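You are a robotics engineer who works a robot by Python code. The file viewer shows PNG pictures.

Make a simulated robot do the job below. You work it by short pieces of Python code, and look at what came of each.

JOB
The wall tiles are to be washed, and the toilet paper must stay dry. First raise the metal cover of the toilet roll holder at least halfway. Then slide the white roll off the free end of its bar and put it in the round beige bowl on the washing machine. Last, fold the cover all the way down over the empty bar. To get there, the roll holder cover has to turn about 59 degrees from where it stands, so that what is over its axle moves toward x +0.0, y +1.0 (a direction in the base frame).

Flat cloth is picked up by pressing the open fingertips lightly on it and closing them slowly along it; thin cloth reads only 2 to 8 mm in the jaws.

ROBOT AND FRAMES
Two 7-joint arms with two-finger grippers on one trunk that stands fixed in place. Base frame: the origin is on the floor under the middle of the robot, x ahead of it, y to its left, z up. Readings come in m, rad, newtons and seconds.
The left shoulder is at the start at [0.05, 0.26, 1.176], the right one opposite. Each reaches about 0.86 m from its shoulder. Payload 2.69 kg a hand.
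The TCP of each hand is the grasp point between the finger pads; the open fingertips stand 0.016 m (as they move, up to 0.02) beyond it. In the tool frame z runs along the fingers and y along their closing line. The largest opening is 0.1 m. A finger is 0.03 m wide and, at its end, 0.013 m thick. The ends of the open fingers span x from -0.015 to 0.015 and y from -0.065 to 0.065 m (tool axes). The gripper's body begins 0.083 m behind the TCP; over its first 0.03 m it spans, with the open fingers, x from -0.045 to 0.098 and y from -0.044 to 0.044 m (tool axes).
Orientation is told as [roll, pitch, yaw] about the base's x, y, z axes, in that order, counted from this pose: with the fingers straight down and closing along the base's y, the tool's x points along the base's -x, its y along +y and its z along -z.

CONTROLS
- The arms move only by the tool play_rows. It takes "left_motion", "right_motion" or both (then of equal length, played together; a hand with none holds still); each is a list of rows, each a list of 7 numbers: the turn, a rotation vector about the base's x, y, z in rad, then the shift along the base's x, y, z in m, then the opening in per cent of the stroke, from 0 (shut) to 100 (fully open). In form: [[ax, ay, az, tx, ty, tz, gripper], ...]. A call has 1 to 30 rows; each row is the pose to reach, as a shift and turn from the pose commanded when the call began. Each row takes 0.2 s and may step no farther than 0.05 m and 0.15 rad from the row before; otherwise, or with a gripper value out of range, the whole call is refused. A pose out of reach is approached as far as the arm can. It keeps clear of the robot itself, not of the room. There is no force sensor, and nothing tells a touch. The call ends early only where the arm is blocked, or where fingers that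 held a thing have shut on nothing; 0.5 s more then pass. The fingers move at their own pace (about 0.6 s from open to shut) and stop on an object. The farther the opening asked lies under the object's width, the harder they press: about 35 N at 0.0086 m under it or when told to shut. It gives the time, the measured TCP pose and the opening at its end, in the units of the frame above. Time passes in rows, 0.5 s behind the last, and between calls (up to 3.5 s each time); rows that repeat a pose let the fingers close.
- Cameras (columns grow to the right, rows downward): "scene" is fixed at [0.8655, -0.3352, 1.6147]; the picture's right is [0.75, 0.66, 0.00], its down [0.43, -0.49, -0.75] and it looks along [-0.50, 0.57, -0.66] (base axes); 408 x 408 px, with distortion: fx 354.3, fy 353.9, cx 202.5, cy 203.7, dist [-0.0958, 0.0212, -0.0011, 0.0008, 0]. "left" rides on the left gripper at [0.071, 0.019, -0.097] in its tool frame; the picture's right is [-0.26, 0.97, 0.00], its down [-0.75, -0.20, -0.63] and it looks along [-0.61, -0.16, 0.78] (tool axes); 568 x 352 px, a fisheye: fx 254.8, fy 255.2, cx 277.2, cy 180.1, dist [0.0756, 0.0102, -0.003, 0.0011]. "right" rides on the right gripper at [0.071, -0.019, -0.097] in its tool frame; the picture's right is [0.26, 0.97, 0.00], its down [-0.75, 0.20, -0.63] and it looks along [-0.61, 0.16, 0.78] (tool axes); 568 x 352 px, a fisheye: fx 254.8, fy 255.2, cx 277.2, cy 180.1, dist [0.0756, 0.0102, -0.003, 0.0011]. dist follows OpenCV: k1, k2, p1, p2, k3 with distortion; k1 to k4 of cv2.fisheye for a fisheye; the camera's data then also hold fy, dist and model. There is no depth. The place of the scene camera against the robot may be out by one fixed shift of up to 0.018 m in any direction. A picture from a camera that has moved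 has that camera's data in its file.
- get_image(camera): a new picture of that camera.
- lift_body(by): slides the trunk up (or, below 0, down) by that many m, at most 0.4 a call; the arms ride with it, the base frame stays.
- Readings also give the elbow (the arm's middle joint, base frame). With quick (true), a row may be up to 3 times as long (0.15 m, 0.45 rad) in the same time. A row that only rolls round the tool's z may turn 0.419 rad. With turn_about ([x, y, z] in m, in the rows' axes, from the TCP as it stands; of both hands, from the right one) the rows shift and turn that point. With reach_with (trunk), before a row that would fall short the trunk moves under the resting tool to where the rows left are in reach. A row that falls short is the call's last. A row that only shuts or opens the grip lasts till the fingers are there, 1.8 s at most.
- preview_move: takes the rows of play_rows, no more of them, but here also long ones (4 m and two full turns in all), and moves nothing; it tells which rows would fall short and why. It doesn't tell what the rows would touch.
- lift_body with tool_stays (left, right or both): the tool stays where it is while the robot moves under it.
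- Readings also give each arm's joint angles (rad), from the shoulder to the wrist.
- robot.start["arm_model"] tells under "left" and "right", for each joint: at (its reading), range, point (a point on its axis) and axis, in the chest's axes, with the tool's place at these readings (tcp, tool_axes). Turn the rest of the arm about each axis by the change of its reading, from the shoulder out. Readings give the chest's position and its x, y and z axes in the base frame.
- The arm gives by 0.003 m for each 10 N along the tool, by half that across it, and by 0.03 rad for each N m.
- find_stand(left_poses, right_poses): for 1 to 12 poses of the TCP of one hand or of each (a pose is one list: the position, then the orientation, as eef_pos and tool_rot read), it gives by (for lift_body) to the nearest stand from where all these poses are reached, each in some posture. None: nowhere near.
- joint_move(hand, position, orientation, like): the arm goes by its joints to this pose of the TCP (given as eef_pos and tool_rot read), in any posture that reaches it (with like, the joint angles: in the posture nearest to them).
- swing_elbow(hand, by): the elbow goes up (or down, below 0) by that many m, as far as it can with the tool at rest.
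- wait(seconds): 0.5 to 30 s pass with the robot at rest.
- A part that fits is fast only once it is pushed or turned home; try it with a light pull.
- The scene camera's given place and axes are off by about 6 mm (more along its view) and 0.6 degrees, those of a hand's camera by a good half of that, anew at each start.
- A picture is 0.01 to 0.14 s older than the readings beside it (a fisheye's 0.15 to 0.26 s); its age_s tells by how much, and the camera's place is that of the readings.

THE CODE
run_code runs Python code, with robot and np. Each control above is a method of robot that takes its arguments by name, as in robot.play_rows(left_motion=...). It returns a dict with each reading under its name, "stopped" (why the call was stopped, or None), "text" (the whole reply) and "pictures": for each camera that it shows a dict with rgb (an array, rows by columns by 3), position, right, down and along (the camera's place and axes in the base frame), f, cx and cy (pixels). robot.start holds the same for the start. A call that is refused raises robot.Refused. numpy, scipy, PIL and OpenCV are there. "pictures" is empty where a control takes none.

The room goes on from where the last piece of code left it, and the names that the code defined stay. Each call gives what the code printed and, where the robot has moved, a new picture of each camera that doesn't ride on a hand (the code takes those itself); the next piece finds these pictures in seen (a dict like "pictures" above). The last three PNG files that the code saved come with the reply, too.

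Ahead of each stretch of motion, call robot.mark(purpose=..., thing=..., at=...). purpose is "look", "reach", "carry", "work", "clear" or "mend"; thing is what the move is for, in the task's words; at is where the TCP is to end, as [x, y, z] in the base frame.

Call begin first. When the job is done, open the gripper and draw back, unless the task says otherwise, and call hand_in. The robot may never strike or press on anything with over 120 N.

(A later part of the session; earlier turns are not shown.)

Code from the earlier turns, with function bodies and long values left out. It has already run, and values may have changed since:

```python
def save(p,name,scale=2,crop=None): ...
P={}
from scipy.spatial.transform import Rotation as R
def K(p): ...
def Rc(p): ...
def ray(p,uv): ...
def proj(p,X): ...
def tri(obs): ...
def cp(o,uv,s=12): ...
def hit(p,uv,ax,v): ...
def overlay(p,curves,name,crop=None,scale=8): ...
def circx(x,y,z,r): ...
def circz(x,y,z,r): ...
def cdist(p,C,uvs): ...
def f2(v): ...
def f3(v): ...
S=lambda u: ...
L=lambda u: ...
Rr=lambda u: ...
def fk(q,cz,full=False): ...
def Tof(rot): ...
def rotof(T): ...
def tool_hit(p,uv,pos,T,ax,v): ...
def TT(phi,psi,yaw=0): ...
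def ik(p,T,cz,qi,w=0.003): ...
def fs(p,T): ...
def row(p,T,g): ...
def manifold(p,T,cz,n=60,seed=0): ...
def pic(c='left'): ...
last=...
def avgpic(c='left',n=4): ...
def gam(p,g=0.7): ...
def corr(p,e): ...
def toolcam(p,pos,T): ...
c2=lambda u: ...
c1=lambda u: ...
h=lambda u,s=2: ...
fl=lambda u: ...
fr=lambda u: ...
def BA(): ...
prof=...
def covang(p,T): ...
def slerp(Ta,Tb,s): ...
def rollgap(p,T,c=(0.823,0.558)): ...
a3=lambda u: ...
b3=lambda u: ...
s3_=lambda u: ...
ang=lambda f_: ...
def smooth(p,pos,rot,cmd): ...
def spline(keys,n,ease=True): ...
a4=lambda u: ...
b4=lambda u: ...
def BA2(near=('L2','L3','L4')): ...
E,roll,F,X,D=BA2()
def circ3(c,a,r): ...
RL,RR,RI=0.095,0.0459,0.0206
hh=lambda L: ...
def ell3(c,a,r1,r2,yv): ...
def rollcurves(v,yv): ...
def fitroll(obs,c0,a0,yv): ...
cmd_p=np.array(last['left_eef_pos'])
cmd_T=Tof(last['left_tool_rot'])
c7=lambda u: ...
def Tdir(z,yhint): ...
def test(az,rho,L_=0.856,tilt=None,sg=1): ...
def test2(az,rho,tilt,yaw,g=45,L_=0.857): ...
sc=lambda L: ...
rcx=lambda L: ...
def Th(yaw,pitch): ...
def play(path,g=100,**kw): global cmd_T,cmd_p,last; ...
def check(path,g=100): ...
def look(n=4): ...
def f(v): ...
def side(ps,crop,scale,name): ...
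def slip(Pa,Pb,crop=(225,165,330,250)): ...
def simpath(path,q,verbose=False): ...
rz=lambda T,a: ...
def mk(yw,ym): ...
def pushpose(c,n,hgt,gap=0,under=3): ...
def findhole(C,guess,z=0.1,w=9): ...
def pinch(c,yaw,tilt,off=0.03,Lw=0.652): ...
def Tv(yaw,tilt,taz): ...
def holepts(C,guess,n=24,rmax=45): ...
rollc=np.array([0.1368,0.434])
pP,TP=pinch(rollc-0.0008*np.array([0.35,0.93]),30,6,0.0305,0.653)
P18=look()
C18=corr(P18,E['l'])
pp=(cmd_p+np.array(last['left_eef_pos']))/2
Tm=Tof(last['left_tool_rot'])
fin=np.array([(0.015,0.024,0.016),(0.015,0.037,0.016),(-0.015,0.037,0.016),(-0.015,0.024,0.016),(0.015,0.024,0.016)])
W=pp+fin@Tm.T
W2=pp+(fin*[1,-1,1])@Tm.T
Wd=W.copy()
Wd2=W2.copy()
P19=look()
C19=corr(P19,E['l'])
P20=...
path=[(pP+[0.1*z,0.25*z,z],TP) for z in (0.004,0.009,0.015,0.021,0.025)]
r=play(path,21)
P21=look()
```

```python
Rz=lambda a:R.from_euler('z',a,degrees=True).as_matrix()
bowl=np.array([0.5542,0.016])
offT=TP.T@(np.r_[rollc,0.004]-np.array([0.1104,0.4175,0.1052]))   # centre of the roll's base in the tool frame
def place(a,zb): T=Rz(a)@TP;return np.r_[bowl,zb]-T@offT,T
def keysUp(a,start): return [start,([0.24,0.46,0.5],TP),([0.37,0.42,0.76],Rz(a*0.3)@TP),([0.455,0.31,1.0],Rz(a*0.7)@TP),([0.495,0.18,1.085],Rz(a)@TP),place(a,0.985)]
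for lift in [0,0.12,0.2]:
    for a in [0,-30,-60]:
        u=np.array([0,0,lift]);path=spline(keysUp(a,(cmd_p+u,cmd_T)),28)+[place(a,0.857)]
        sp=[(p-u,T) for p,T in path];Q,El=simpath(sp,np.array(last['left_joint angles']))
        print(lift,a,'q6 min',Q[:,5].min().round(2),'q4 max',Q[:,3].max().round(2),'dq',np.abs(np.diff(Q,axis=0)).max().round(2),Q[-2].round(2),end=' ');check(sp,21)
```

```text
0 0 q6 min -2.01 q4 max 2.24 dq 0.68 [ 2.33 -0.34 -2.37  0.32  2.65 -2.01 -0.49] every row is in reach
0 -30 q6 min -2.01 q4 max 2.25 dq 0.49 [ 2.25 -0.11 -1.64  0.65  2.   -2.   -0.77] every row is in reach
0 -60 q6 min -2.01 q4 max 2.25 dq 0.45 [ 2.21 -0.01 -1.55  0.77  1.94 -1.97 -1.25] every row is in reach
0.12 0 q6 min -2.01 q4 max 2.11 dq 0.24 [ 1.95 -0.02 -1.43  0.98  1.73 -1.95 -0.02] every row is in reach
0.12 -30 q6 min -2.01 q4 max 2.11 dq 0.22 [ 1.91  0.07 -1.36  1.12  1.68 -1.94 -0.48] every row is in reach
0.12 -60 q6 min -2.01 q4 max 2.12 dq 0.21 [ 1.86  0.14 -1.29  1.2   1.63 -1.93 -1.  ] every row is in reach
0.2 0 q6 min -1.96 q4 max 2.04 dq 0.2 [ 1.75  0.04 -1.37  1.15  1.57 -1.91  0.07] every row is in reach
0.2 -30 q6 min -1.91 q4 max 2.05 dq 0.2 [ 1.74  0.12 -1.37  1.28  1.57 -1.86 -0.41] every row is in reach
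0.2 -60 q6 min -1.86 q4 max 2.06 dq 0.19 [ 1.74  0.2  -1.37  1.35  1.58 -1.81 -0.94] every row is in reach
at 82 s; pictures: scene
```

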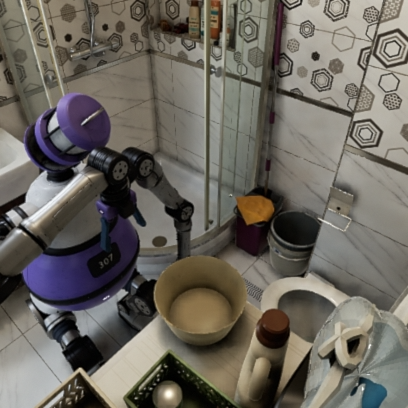

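```python
pa_,Ta_=place(-30,0.985)
robot.mark(purpose="carry",thing="white toilet roll to the round beige bowl",at=pa_.tolist())
z0=last['chest position'][2]
r=robot.lift_body(by=0.18);last=r;print(r['text'])
cmd_p=cmd_p+[0,0,0.18];print('offset',np.array(r['left_eef_pos'])-cmd_p)
P22=avgpic();sl=slip(P20,P22,(310,105,378,150));print('slip',sl)
path=spline(keysUp(-30,(cmd_p,cmd_T)),30);print(max(np.linalg.norm(b[0]-a[0]) for a,b in zip(path,path[1:])))
for p,T in path[12:]:print(np.round(p+T@offT,3),end=' ')
side([P20,P22],(170,30,440,280),3,'a.png')
```

```text
clock: 84.6
left_eef_pos: [0.1143, 0.423, 0.3096]
left_tool_rot: [0.077, 0.068, -1.049]
left_gripper_width: 0.0266
left_joint angles: [0.105, 0.546, -1.614, 0.642, 0.278, -0.199, 0.278]
left_elbow: [0.0786, 0.4123, 0.834]
right_eef_pos: [0.3093, 0.0018, 1.1667]
right_tool_rot: [-0.001, 0.002, 0.001]
right_gripper_width: 0.1
right_joint angles: [2.121, 0.211, -1.344, 1.766, -0.963, 1.765, -1.461]
right_elbow: [0.326, -0.3086, 1.2991]
trunk travel left (down, up): [-0.181, 0.141]
chest position: [-0.0005, 0.0008, 1.1234]
chest axes: [[1.0, 0.0, -0.0001], [0.0, 1.0, -0.0002], [0.0001, 0.0002, 1.0]]
offset [ 0.0017 -0.0013  0.0009]
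slip [-0.4758  0.3221]
0.04984293395115978
[0.38  0.443 0.616] [0.398 0.432 0.658] [0.415 0.42  0.701] [0.432 0.404 0.746] [0.446 0.385 0.79 ] [0.46  0.363 0.832] [0.474 0.34  0.869] [0.486 0.315 0.9  ] [0.498 0.286 0.929] [0.508 0.252 0.957] [0.518 0.217 0.976] [0.526 0.182 0.984] [0.533 0.149 0.984] [0.539 0.118 0.985] [0.544 0.087 0.985] [0.548 0.06  0.985] [0.552 0.036 0.985] [0.554 0.016 0.985]
at 85 s; pictures: scene, a.png
```

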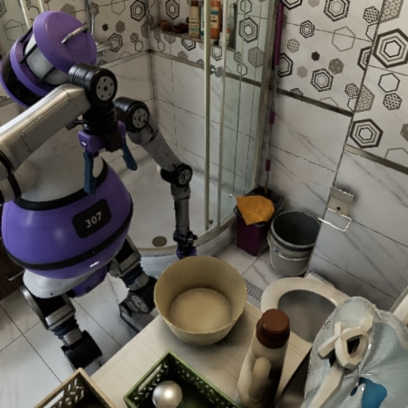

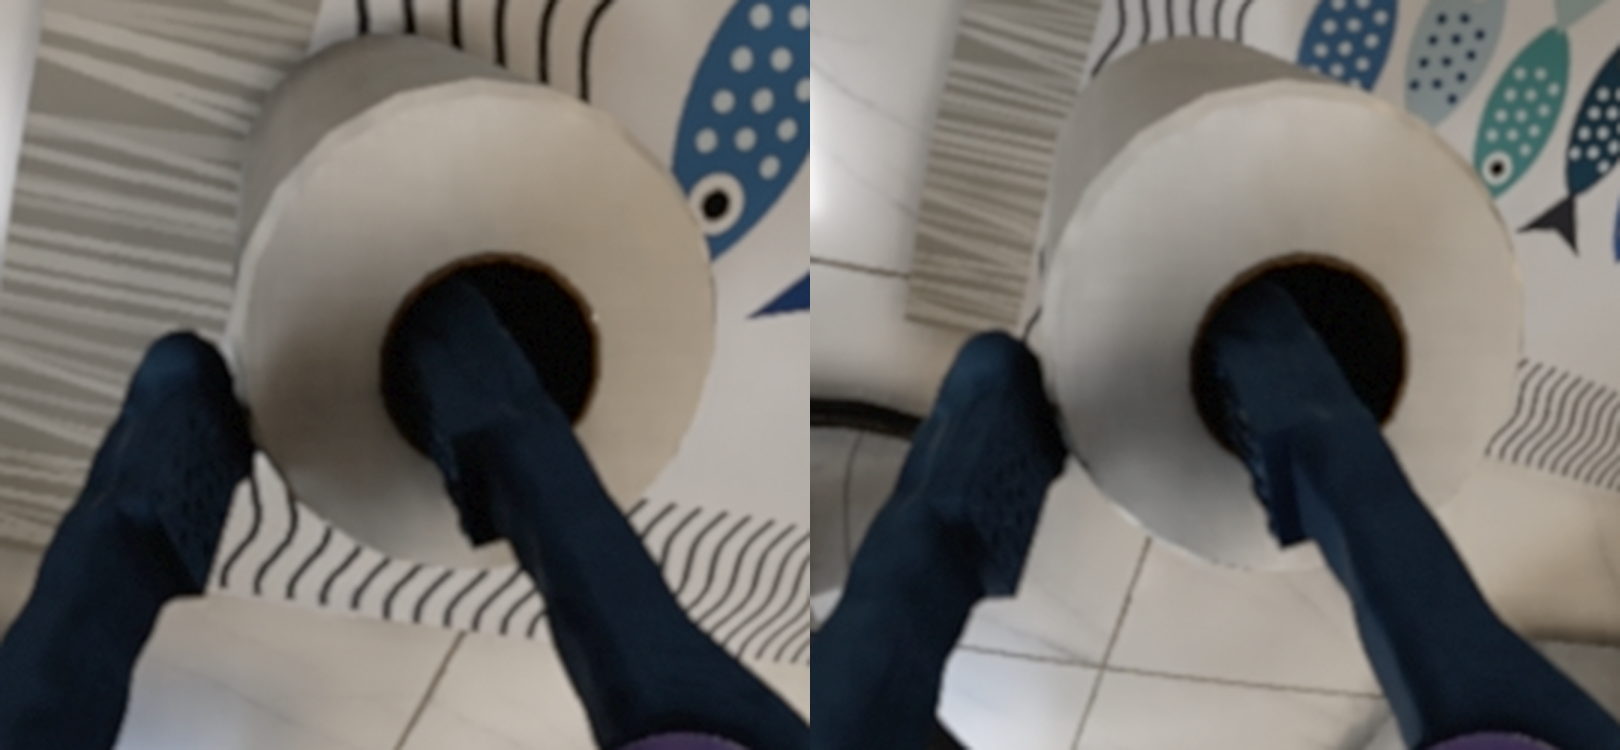

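```python
assert check(path,21)
r=play(path,21)
P23=look();S23=avgpic('scene');print('slip',slip(P20,P23,(310,105,378,150)))
C23=corr(P23,E['l']);CS=corr(S23,E['s'])
overlay(gam(C23),[(circz(0.5552,0.015,0.9534,0.1038),'red'),(circz(0.5535,0.0165,0.8569,0.0763),'lime')],'a.png',None,2.5)
overlay(gam(CS),[(circz(*bowl,0.985,RR),'red'),(circz(*bowl,0.857,RR),'lime')],'b.png',(120,170,300,370),5)
```

```text
every row is in reach
stopped: None | pos [0.522, 0.0144, 1.0877] err [-0.0011 -0.0005  0.0015] rot err [0.0027 0.0041 0.0031] w 0.026 q [1.897, 0.122, -1.527, 1.248, 1.756, -1.778, -0.433] el [0.3639, 0.2821, 1.23] chest [0.0005, -0.0003, 1.1224]
cam est [[-0.3, 0.3, 0.7], [-0.4, -0.4, 0.4], [0.7, 0.1, -1.1]]
slip [-1.0887 -0.0164]
at 91 s; pictures: scene, a.png, b.png
```

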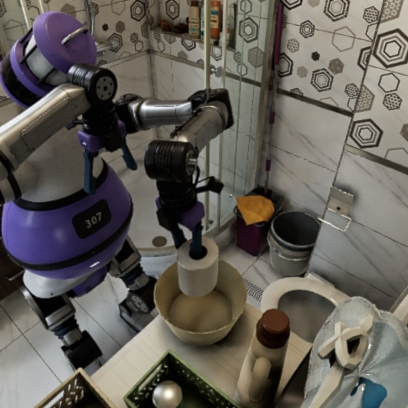

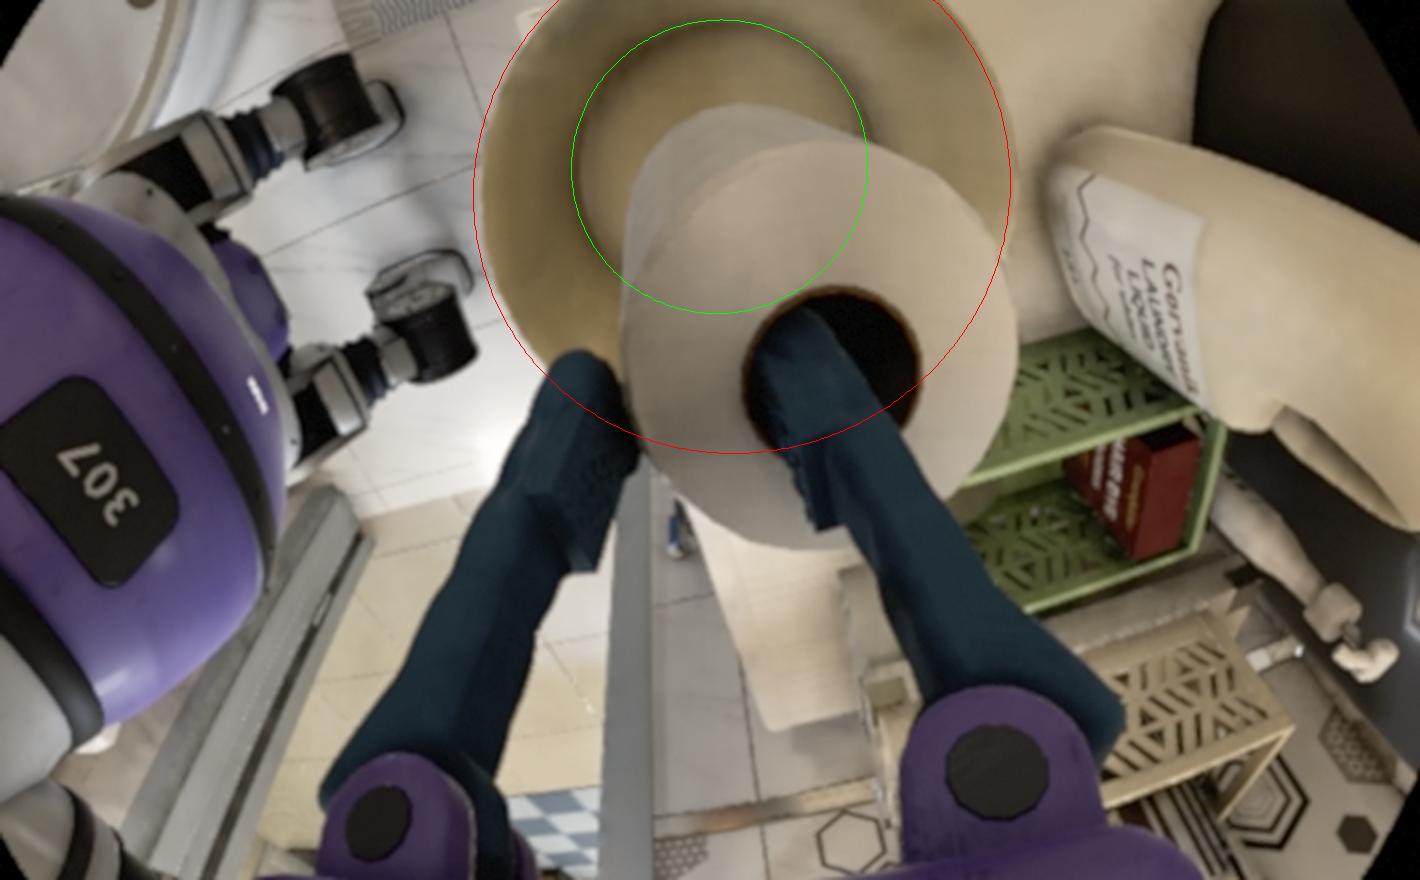

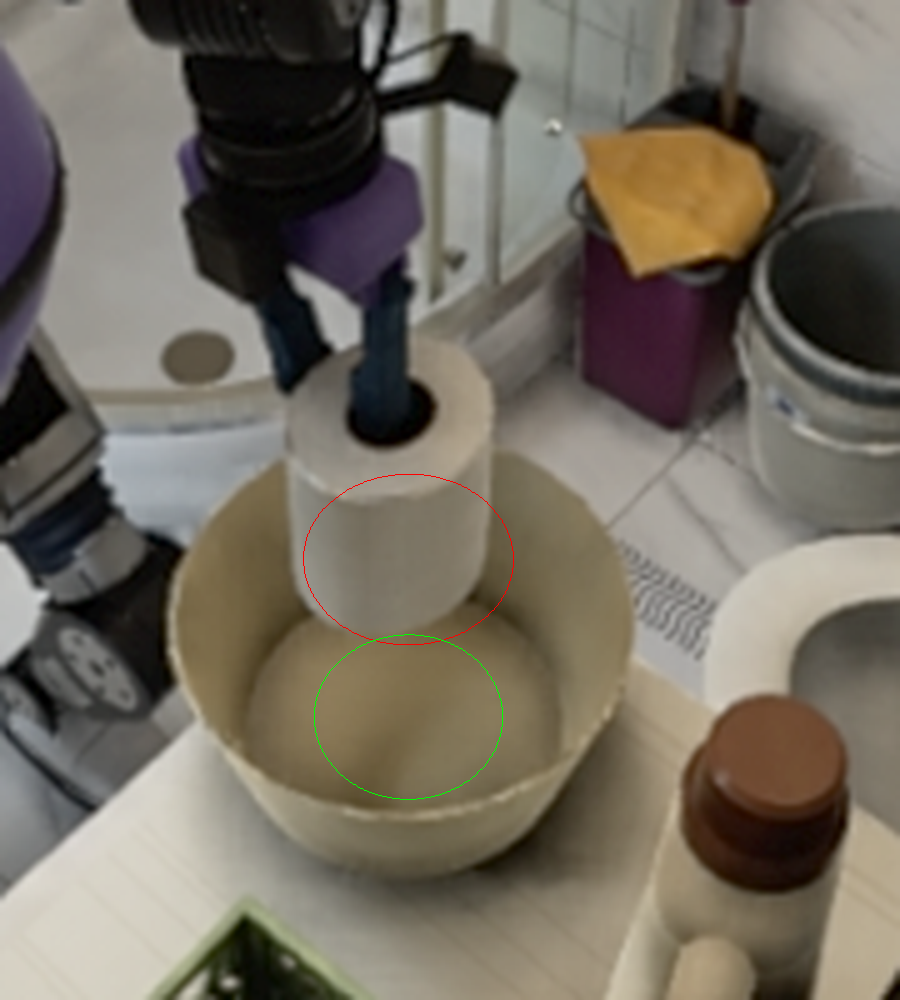

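```python
pd_,Td_=place(-30,0.855);pd_=pd_+[0.008,0,0]
path=spline([(cmd_p,cmd_T),(pd_+[0,0,0.006],Td_)],9)+[(pd_+[0,0,0.002],Td_),(pd_,Td_)]
assert check(path,21)
robot.mark(purpose="carry",thing="white toilet roll, set in the round beige bowl",at=pd_.tolist())
r=play(path,21)
P24=avgpic()
out=[(pd_,Td_)]+[(pd_+[0,0,z],Td_) for z in (0.006,0.016,0.032,0.052,0.07)]
robot.mark(purpose="clear",thing="white toilet roll",at=out[-1][0].tolist())
if r['stopped'] is None: r=play(out,41)
P25=look();S25=avgpic('scene')
side([P24,P25],(120,0,480,300),2.2,'a.png');save(gam(S25),'b.png',5,(120,170,300,370))
```

```text
every row is in reach
stopped: None | pos [0.5305, 0.0137, 0.9565] err [-0.0006 -0.0012  0.0003] rot err [-0.0013  0.0011  0.0019] w 0.026 q [1.696, 0.148, -1.634, 1.342, 1.604, -1.588, -0.384] el [0.3762, 0.2902, 1.1648] chest [0.0, 0.0007, 1.1243]
stopped: None | pos [0.5312, 0.0157, 1.0274] err [0.0001 0.0008 0.0012] rot err [-0.0013  0.0011  0.0019] w 0.0411 q [1.803, 0.14, -1.573, 1.293, 1.686, -1.691, -0.419] el [0.374, 0.2859, 1.1985] chest [0.0004, -0.0012, 1.122]
cam est [[-0.7, 0.5, 0.4], [0.4, 0.2, 0.4], [0.3, -0.6, -0.8]]
at 96 s; pictures: scene, a.png, b.png
```

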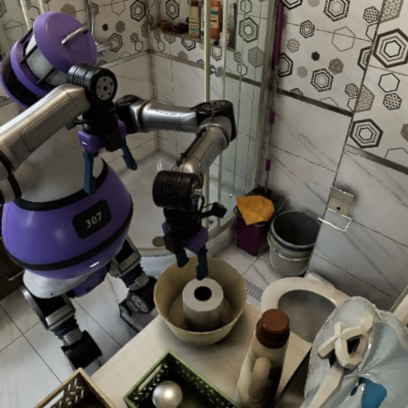

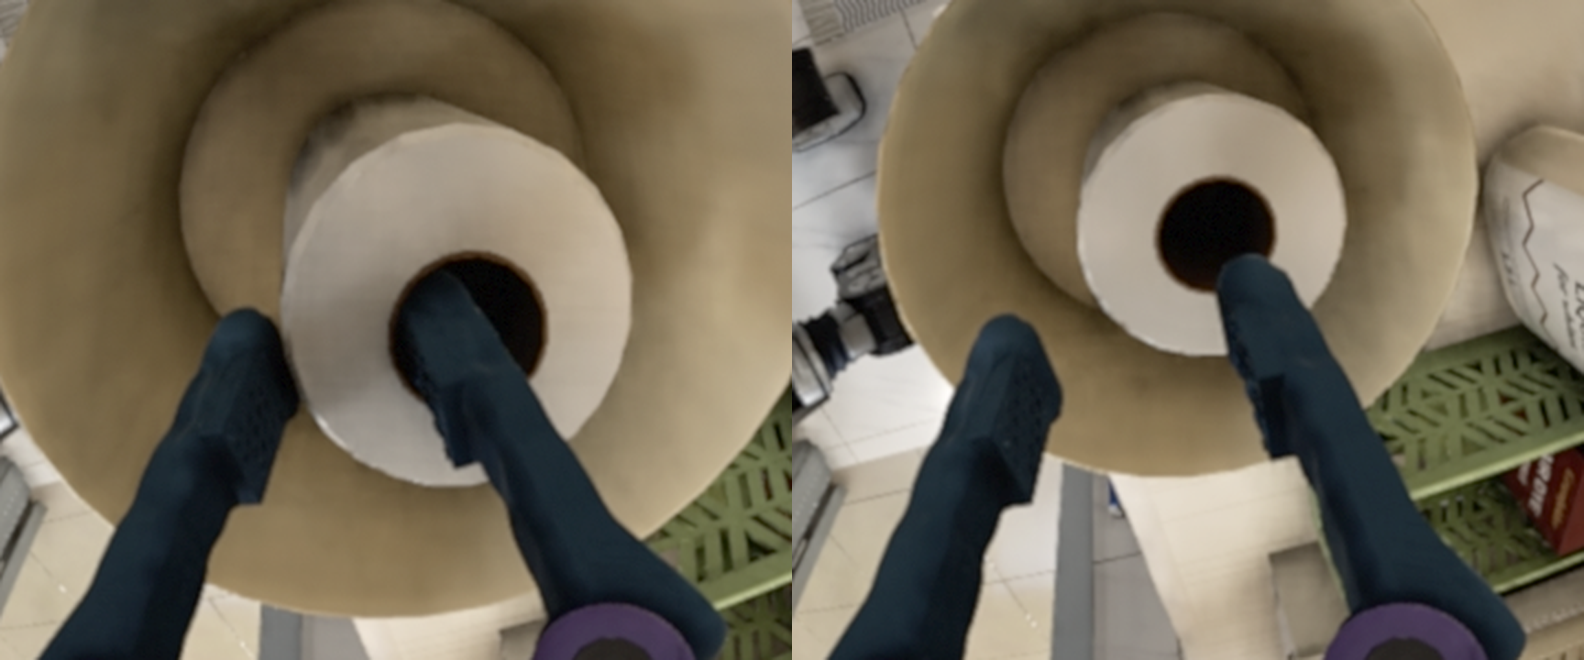

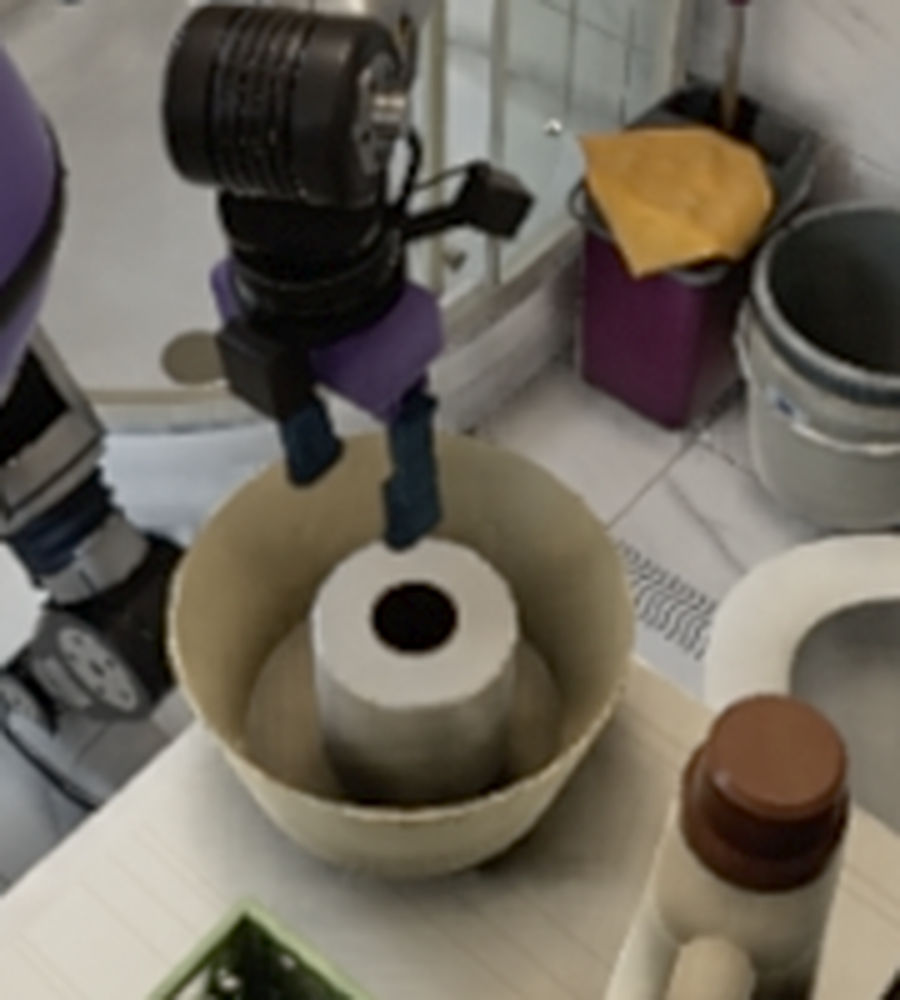

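```python
H=np.array([0.873,0.6745]);LC=0.087
piv=np.array([0.033,-0.074]);a=np.radians(34);Rm=np.array([[np.cos(a),-np.sin(a)],[np.sin(a),np.cos(a)]])
pc_=(prof-piv)@Rm.T+piv
pc_=np.concatenate([np.linspace(pc_[i],pc_[i+1],8) for i in range(len(pc_)-1)])
FC=np.array([(x,sg*y,z) for x in (-0.012,0.012) for sg in (-1,1) for y,z in pc_])
Tz=TT(22,48)
FW=FC@Tz.T
def closepose(th,dy=0.013):
    t=np.radians(th);e=H+LC*np.array([-np.cos(t),np.sin(t)]);y=e[0]+dy
    Y=y+FW[:,1];m=Y>=e[0]
    ztop=H[1]+(H[0]-Y[m])*np.tan(t)+0.001
    return np.array([0.56,y,(ztop-FW[m,2]).max()])
for th in [63,50,35,20,5,-10]:p=closepose(th);print(th,p,'max y',(p[1]+FW[:,1]).max(),'cam y',(p+Tz@[0.098,0.044,-0.083])[[0,1]])
stop=np.array([0.545,0.775,0.80])
pathD=spline([(cmd_p,cmd_T),([0.535,0.13,1.04],slerp(cmd_T,Tz,0.1)),([0.55,0.45,1.02],slerp(cmd_T,Tz,0.58)),(stop+[0,0,0.18],Tz)],22)
print(max(np.linalg.norm(b[0]-a[0]) for a,b in zip(pathD,pathD[1:])),max(R.from_matrix(b[1]@a[1].T).magnitude() for a,b in zip(pathD,pathD[1:])))
Q,El=simpath([(p-[0,0,0.18],T) for p,T in pathD],np.array(last['left_joint angles']));print(Q[-1],El[:,0].min())
check(pathD+[(closepose(th)+[0,0,0.18+e],Tz) for th,e in [(63,0.015),(63,0),(30,0),(-10,0),(-30,0)]],0)
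```

```text
63 [0.56   0.8465 0.7658] max y 0.8670410381467017 cam y [0.438  0.8523]
50 [0.56   0.8301 0.7556] max y 0.8506156895813134 cam y [0.438  0.8358]
35 [0.56   0.8147 0.7393] max y 0.8352719837709001 cam y [0.438  0.8205]
20 [0.56   0.8042 0.7211] max y 0.8247849536156683 cam y [0.438 0.81 ]
5 [0.56   0.7993 0.7026] max y 0.8198692728900605 cam y [0.438  0.8051]
-10 [0.56   0.8003 0.6838] max y 0.8208599371119802 cam y [0.438  0.8061]
0.04405801099436926 0.10214714676266311
[ 1.677   1.3008 -1.7266  1.1303  0.9361 -1.0462 -0.1204] 0.14644531294899316
every row is in reach
at 96 s; pictures: scene
```

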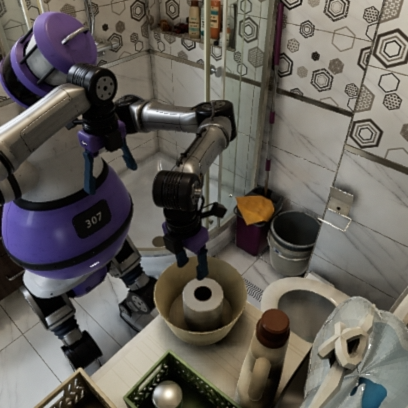

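```python
robot.mark(purpose="reach",thing="metal cover of the toilet roll holder",at=stop.tolist())
r=play(pathD,[41]*5+list(np.linspace(36,0,8))+[0]*9)
assert r['stopped'] is None
r=robot.lift_body(by=-0.18);last=r;cmd_p=cmd_p-[0,0,0.18];print(r['stopped'],np.array(r['left_eef_pos'])-cmd_p,r['chest position'])
P26=look();C26=corr(P26,E['l'])
def coverpoly(th):
    t=np.radians(th);e=H+LC*np.array([-np.cos(t),np.sin(t)]);return np.array([[0.521,*H],[0.521,*e],[0.62,*e],[0.62,*H],[0.521,*H]])
overlay(gam(C26),[(coverpoly(63),'red'),(cmd_p+FC[FC[:,0]>0]@cmd_T.T,'yellow')],'a.png',None,2.5)
```

```text
stopped: None | pos [0.5456, 0.7724, 0.983] err [ 0.0006 -0.0026  0.003 ] rot err [-0.0037  0.0001  0.003 ] w 0.0002 q [1.742, 1.299, -1.803, 1.136, 0.958, -1.047, -0.115] el [0.1593, 0.5751, 1.1364] chest [0.0006, 0.0001, 1.1212]
None [-0.0007 -0.0022  0.002 ] [0.0007, -0.0002, 0.9437]
cam est [[-0.8, -0.9, 1.4], [0.1, -0.6, 0.3], [0.8, 1.6, -1.7]]
at 103 s; pictures: scene, a.png
```

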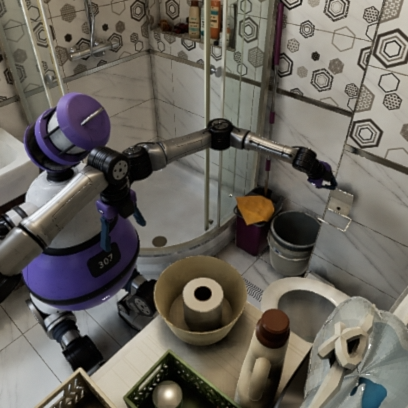

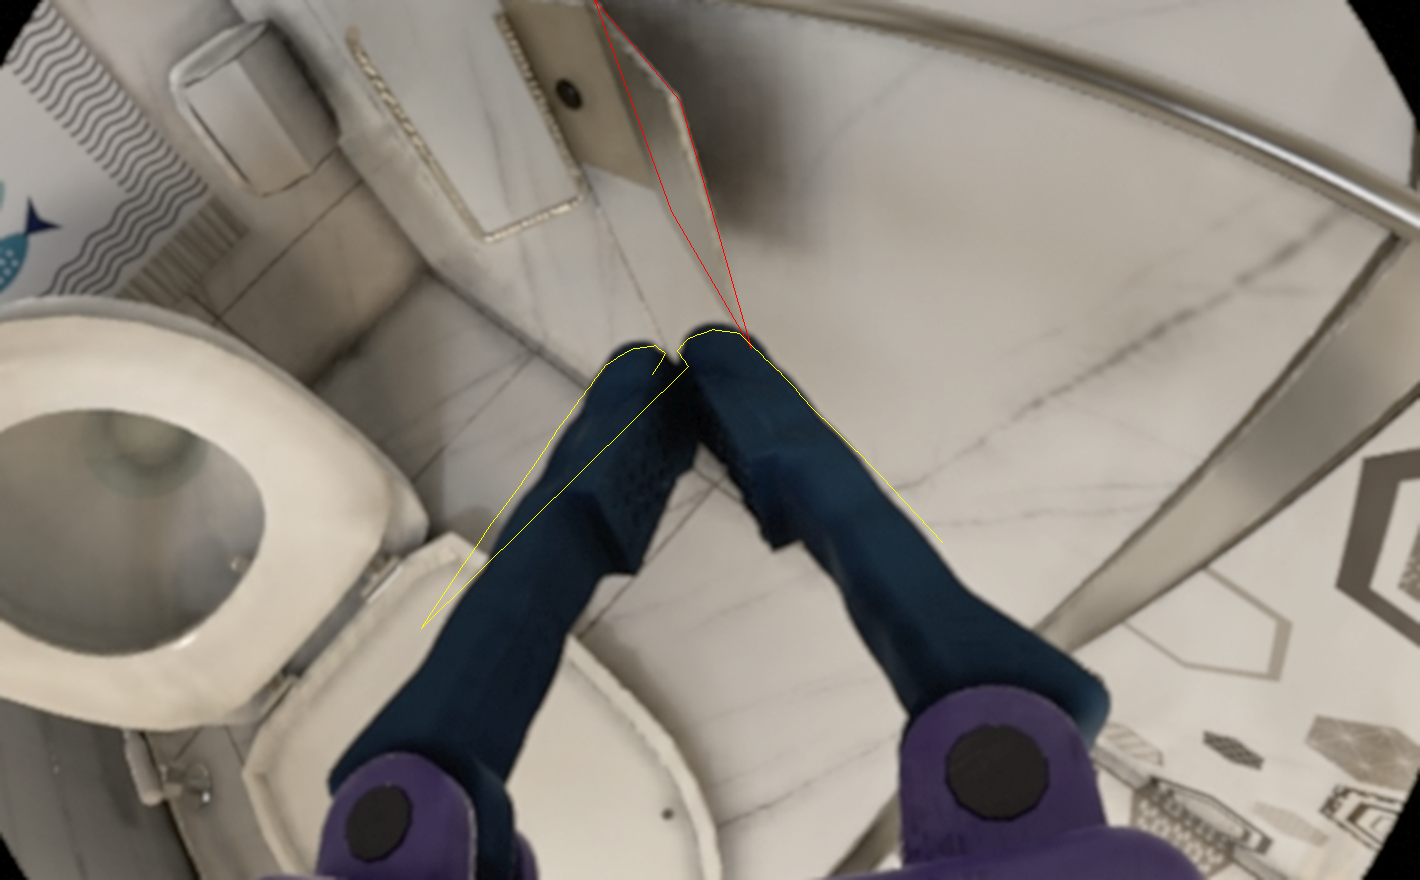

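```python
p0=closepose(63,0.015)
path=spline([(cmd_p,cmd_T),(p0+[-0.003,-0.015,0.02],Tz),(p0+[0,0,0.006],Tz)],6)
path+=[(closepose(th,0.015),Tz) for th in [62,58,52,45,37,29,21,13,6,0,-5,-8,-10.5,-12]]
assert check(path,0)
robot.mark(purpose="work",thing="fold the cover down over the empty bar",at=path[-1][0].tolist())
r=play(path,0)
P27=look();C27=corr(P27,E['l']);S27=avgpic('scene')
overlay(gam(C27),[(coverpoly(-10),'red')],'a.png',None,2.5);side([P['scene'],S27],(300,170,370,250),11,'b.png')
```

```text
every row is in reach
stopped: None | pos [0.56, 0.7999, 0.685] err [ 0.     -0.003   0.0031] rot err [-0.0037  0.0001  0.001 ] w 0.0002 q [1.464, 1.15, -1.859, 0.84, 1.047, -0.73, -0.047] el [0.1983, 0.5539, 0.9209] chest [0.0006, 0.0002, 0.9428]
cam est [[-1.5, -0.4, 1.8], [0.8, -1.3, 0.6], [0.8, 1.7, -2.5]]
at 108 s; pictures: scene, a.png, b.png
```

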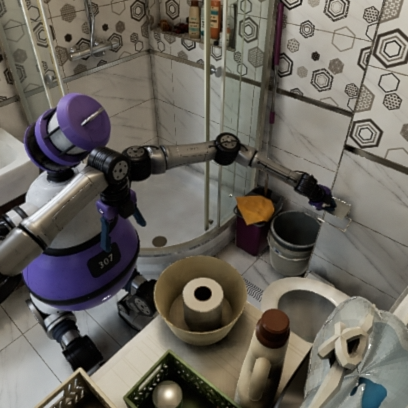

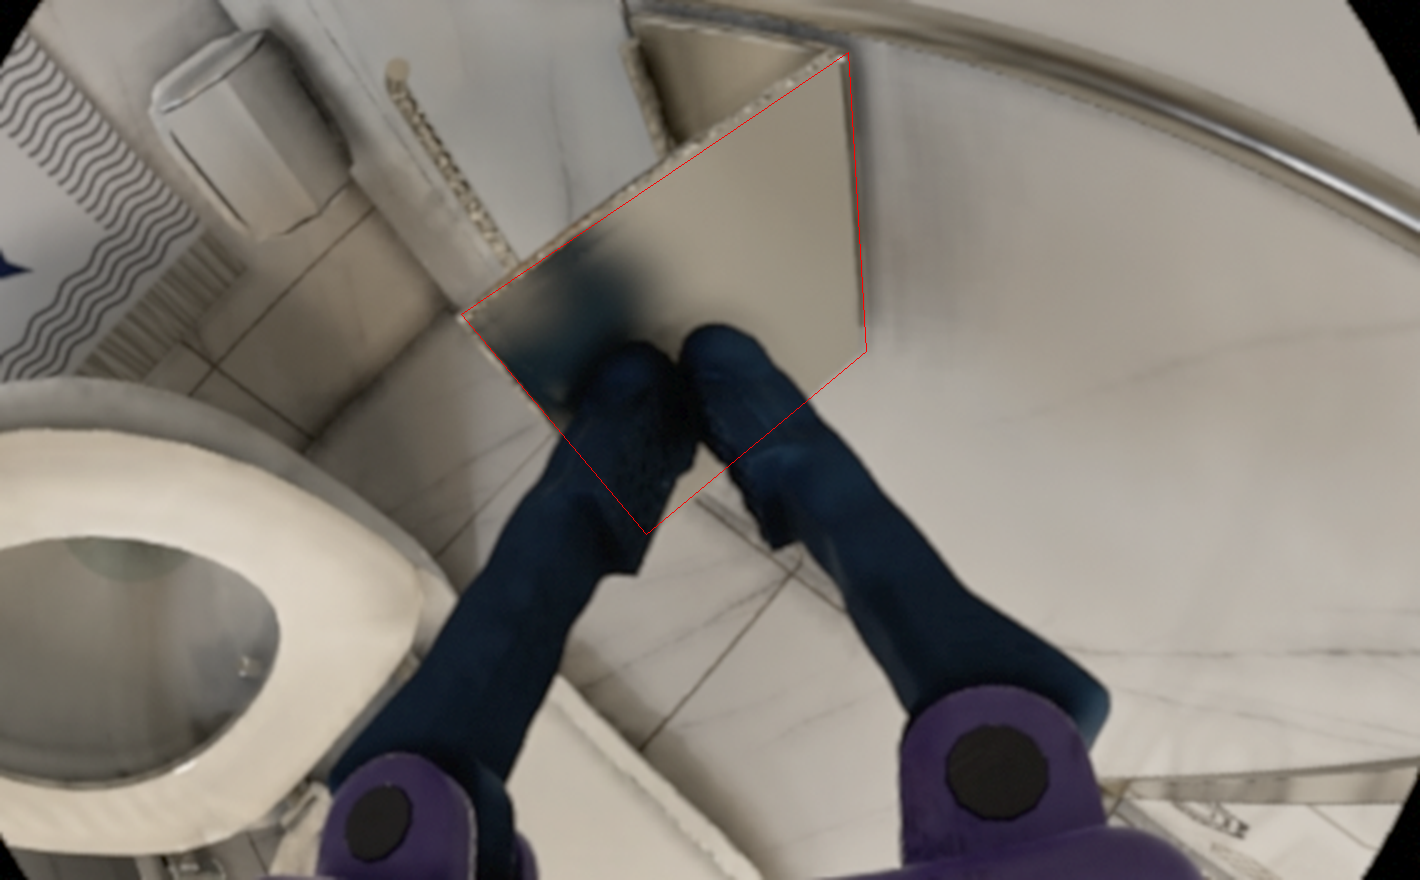

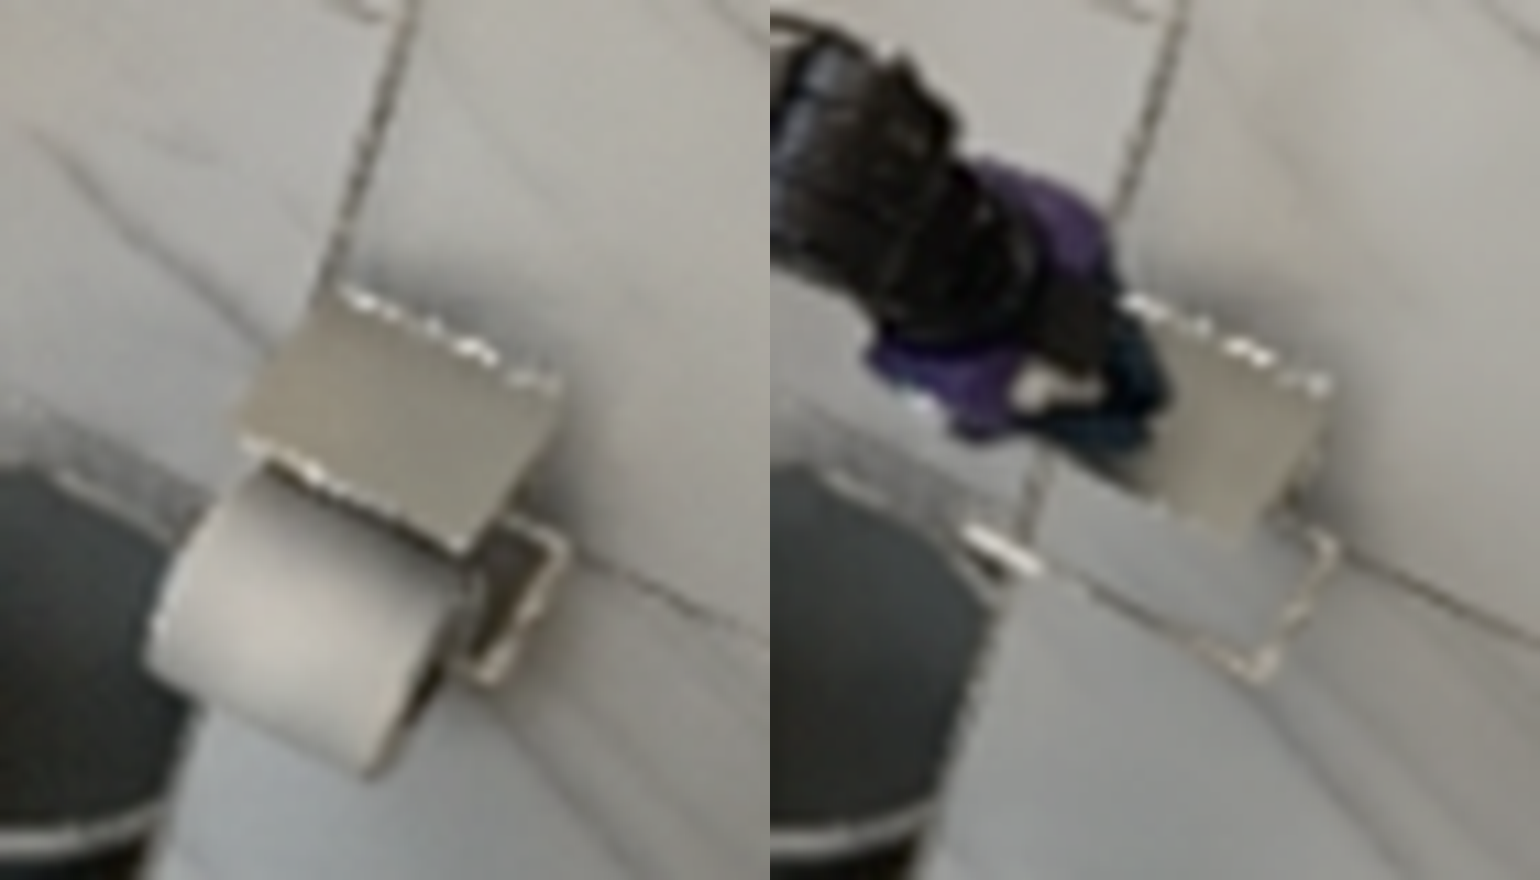

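```python
def covang2(C,u1,u2):
    a_,b_=hit(C,u1,0,0.5215),hit(C,u2,0,0.5215);return a_,b_,np.degrees(np.arctan2(b_[2]-a_[2],a_[1]-b_[1]))
print(covang2(C27,h((838,50),2.5),h((457,312),2.5)))
pz=cmd_p.copy()
r=play([(pz+[0,0.0005,-0.0025],Tz),(pz+[0,0.001,-0.005],Tz)],0)
P28=look();C28=corr(P28,E['l']);S28=avgpic('scene')
side([P27,P28],(140,0,360,170),3.6,'a.png');side([P['scene'],S28],(300,170,370,250),11,'b.png')
```

```text
(array([0.5215, 0.8737, 0.6716]), array([0.5215, 0.7873, 0.6575]), np.float64(-9.298467394070526))
stopped: None | pos [0.5594, 0.8024, 0.6779] err [-0.0006 -0.0015  0.001 ] rot err [-0.0037  0.0001  0.001 ] w 0.0002 q [1.447, 1.138, -1.857, 0.817, 1.056, -0.716, -0.051] el [0.2037, 0.5523, 0.919] chest [0.0006, 0.0002, 0.9428]
cam est [[-0.2, -0.0, 1.5], [-0.2, -0.7, -0.2], [0.4, 0.8, -1.2]]
at 108 s; pictures: scene, a.png, b.png
```

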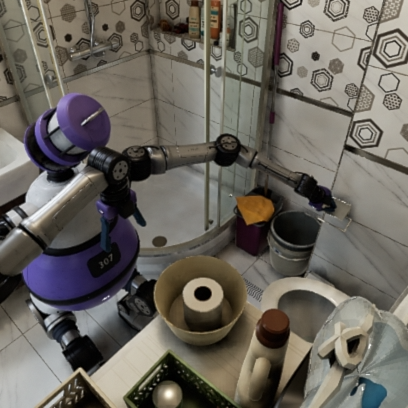

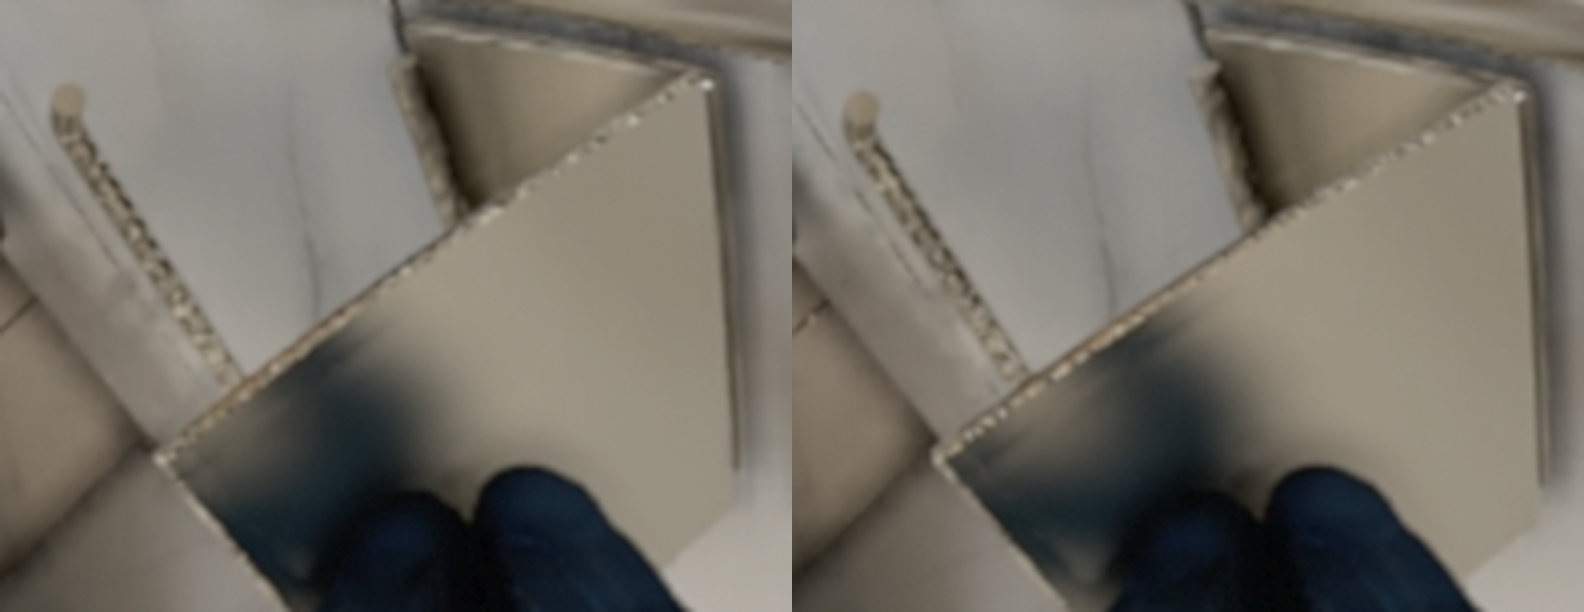

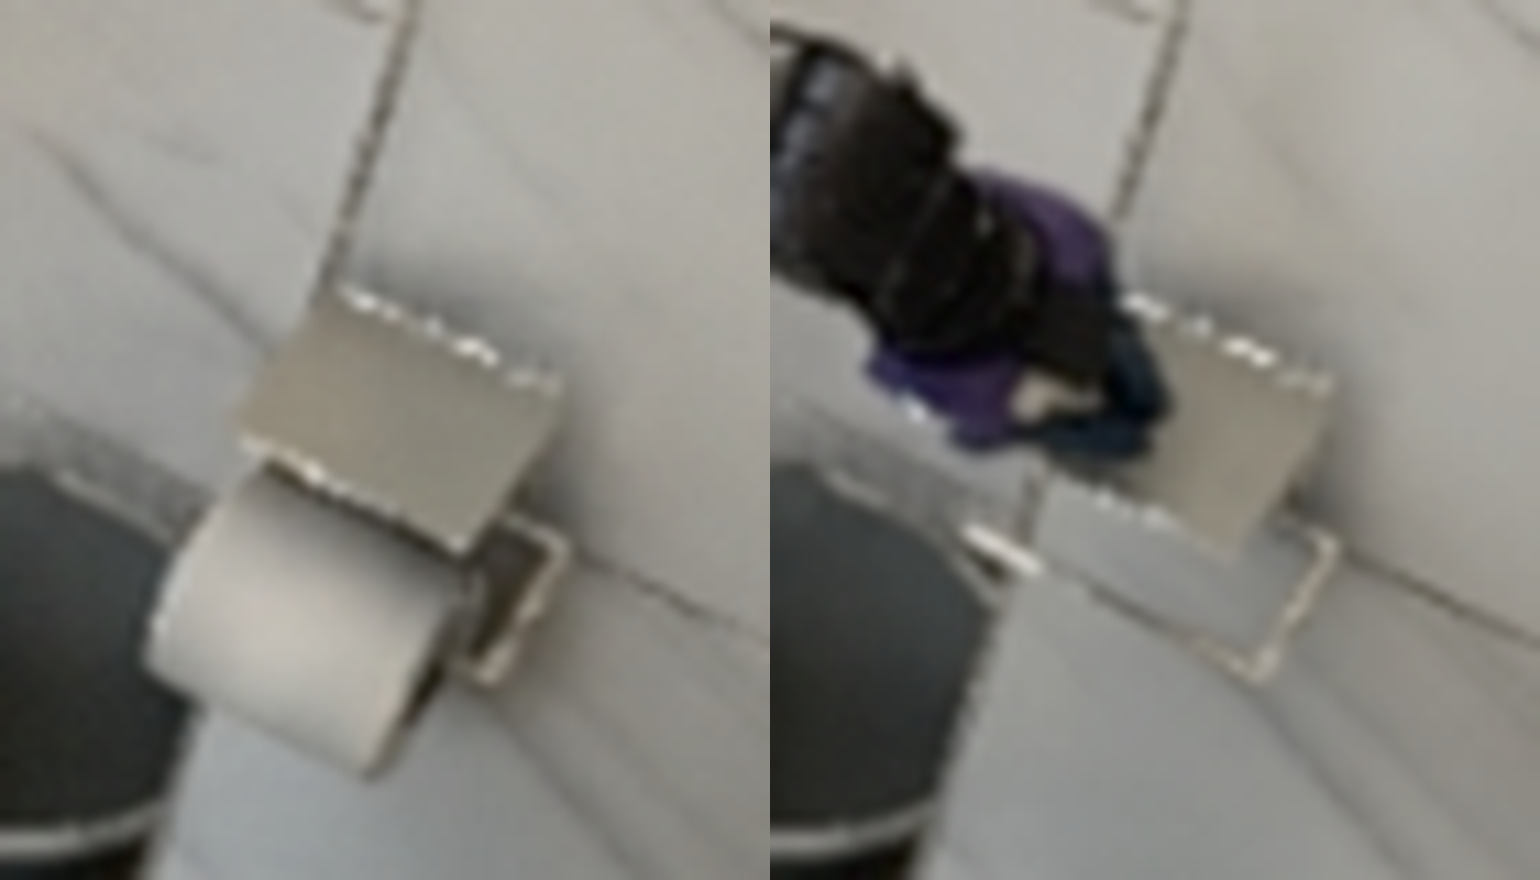

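```python
cs_=lambda u:cp((140,0),u,3.6)
print(covang2(C27,cs_((700,70)),cs_((155,457))));print(covang2(C28,cs_((1515-792,82)),cs_((932-792,456))))
pz=cmd_p.copy()
r=play([(pz+[0,0.0005,-0.002],Tz),(pz+[0,0.001,-0.004],Tz)],0)
P29=look();C29=corr(P29,E['l']);S29=avgpic('scene')
side([P28,P29],(140,0,360,170),3.6,'a.png');side([P['scene'],S29],(300,170,370,250),11,'b.png')
```

```text
(array([0.5215, 0.874 , 0.6709]), array([0.5215, 0.7866, 0.6586]), np.float64(-8.031118285937659))
(array([0.5215, 0.8735, 0.6702]), array([0.5215, 0.7875, 0.6512]), np.float64(-12.500513292495203))
stopped: None | pos [0.5598, 0.8032, 0.6748] err [-0.0002 -0.0017  0.0019] rot err [-0.0032  0.002   0.001 ] w 0.0002 q [1.435, 1.131, -1.855, 0.801, 1.063, -0.703, -0.056] el [0.2054, 0.5502, 0.9158] chest [0.0007, 0.0002, 0.9428]
cam est [[-0.2, -0.3, 1.2], [-0.0, -0.7, 0.4], [0.2, 1.0, -1.5]]
at 109 s; pictures: scene, a.png, b.png
```

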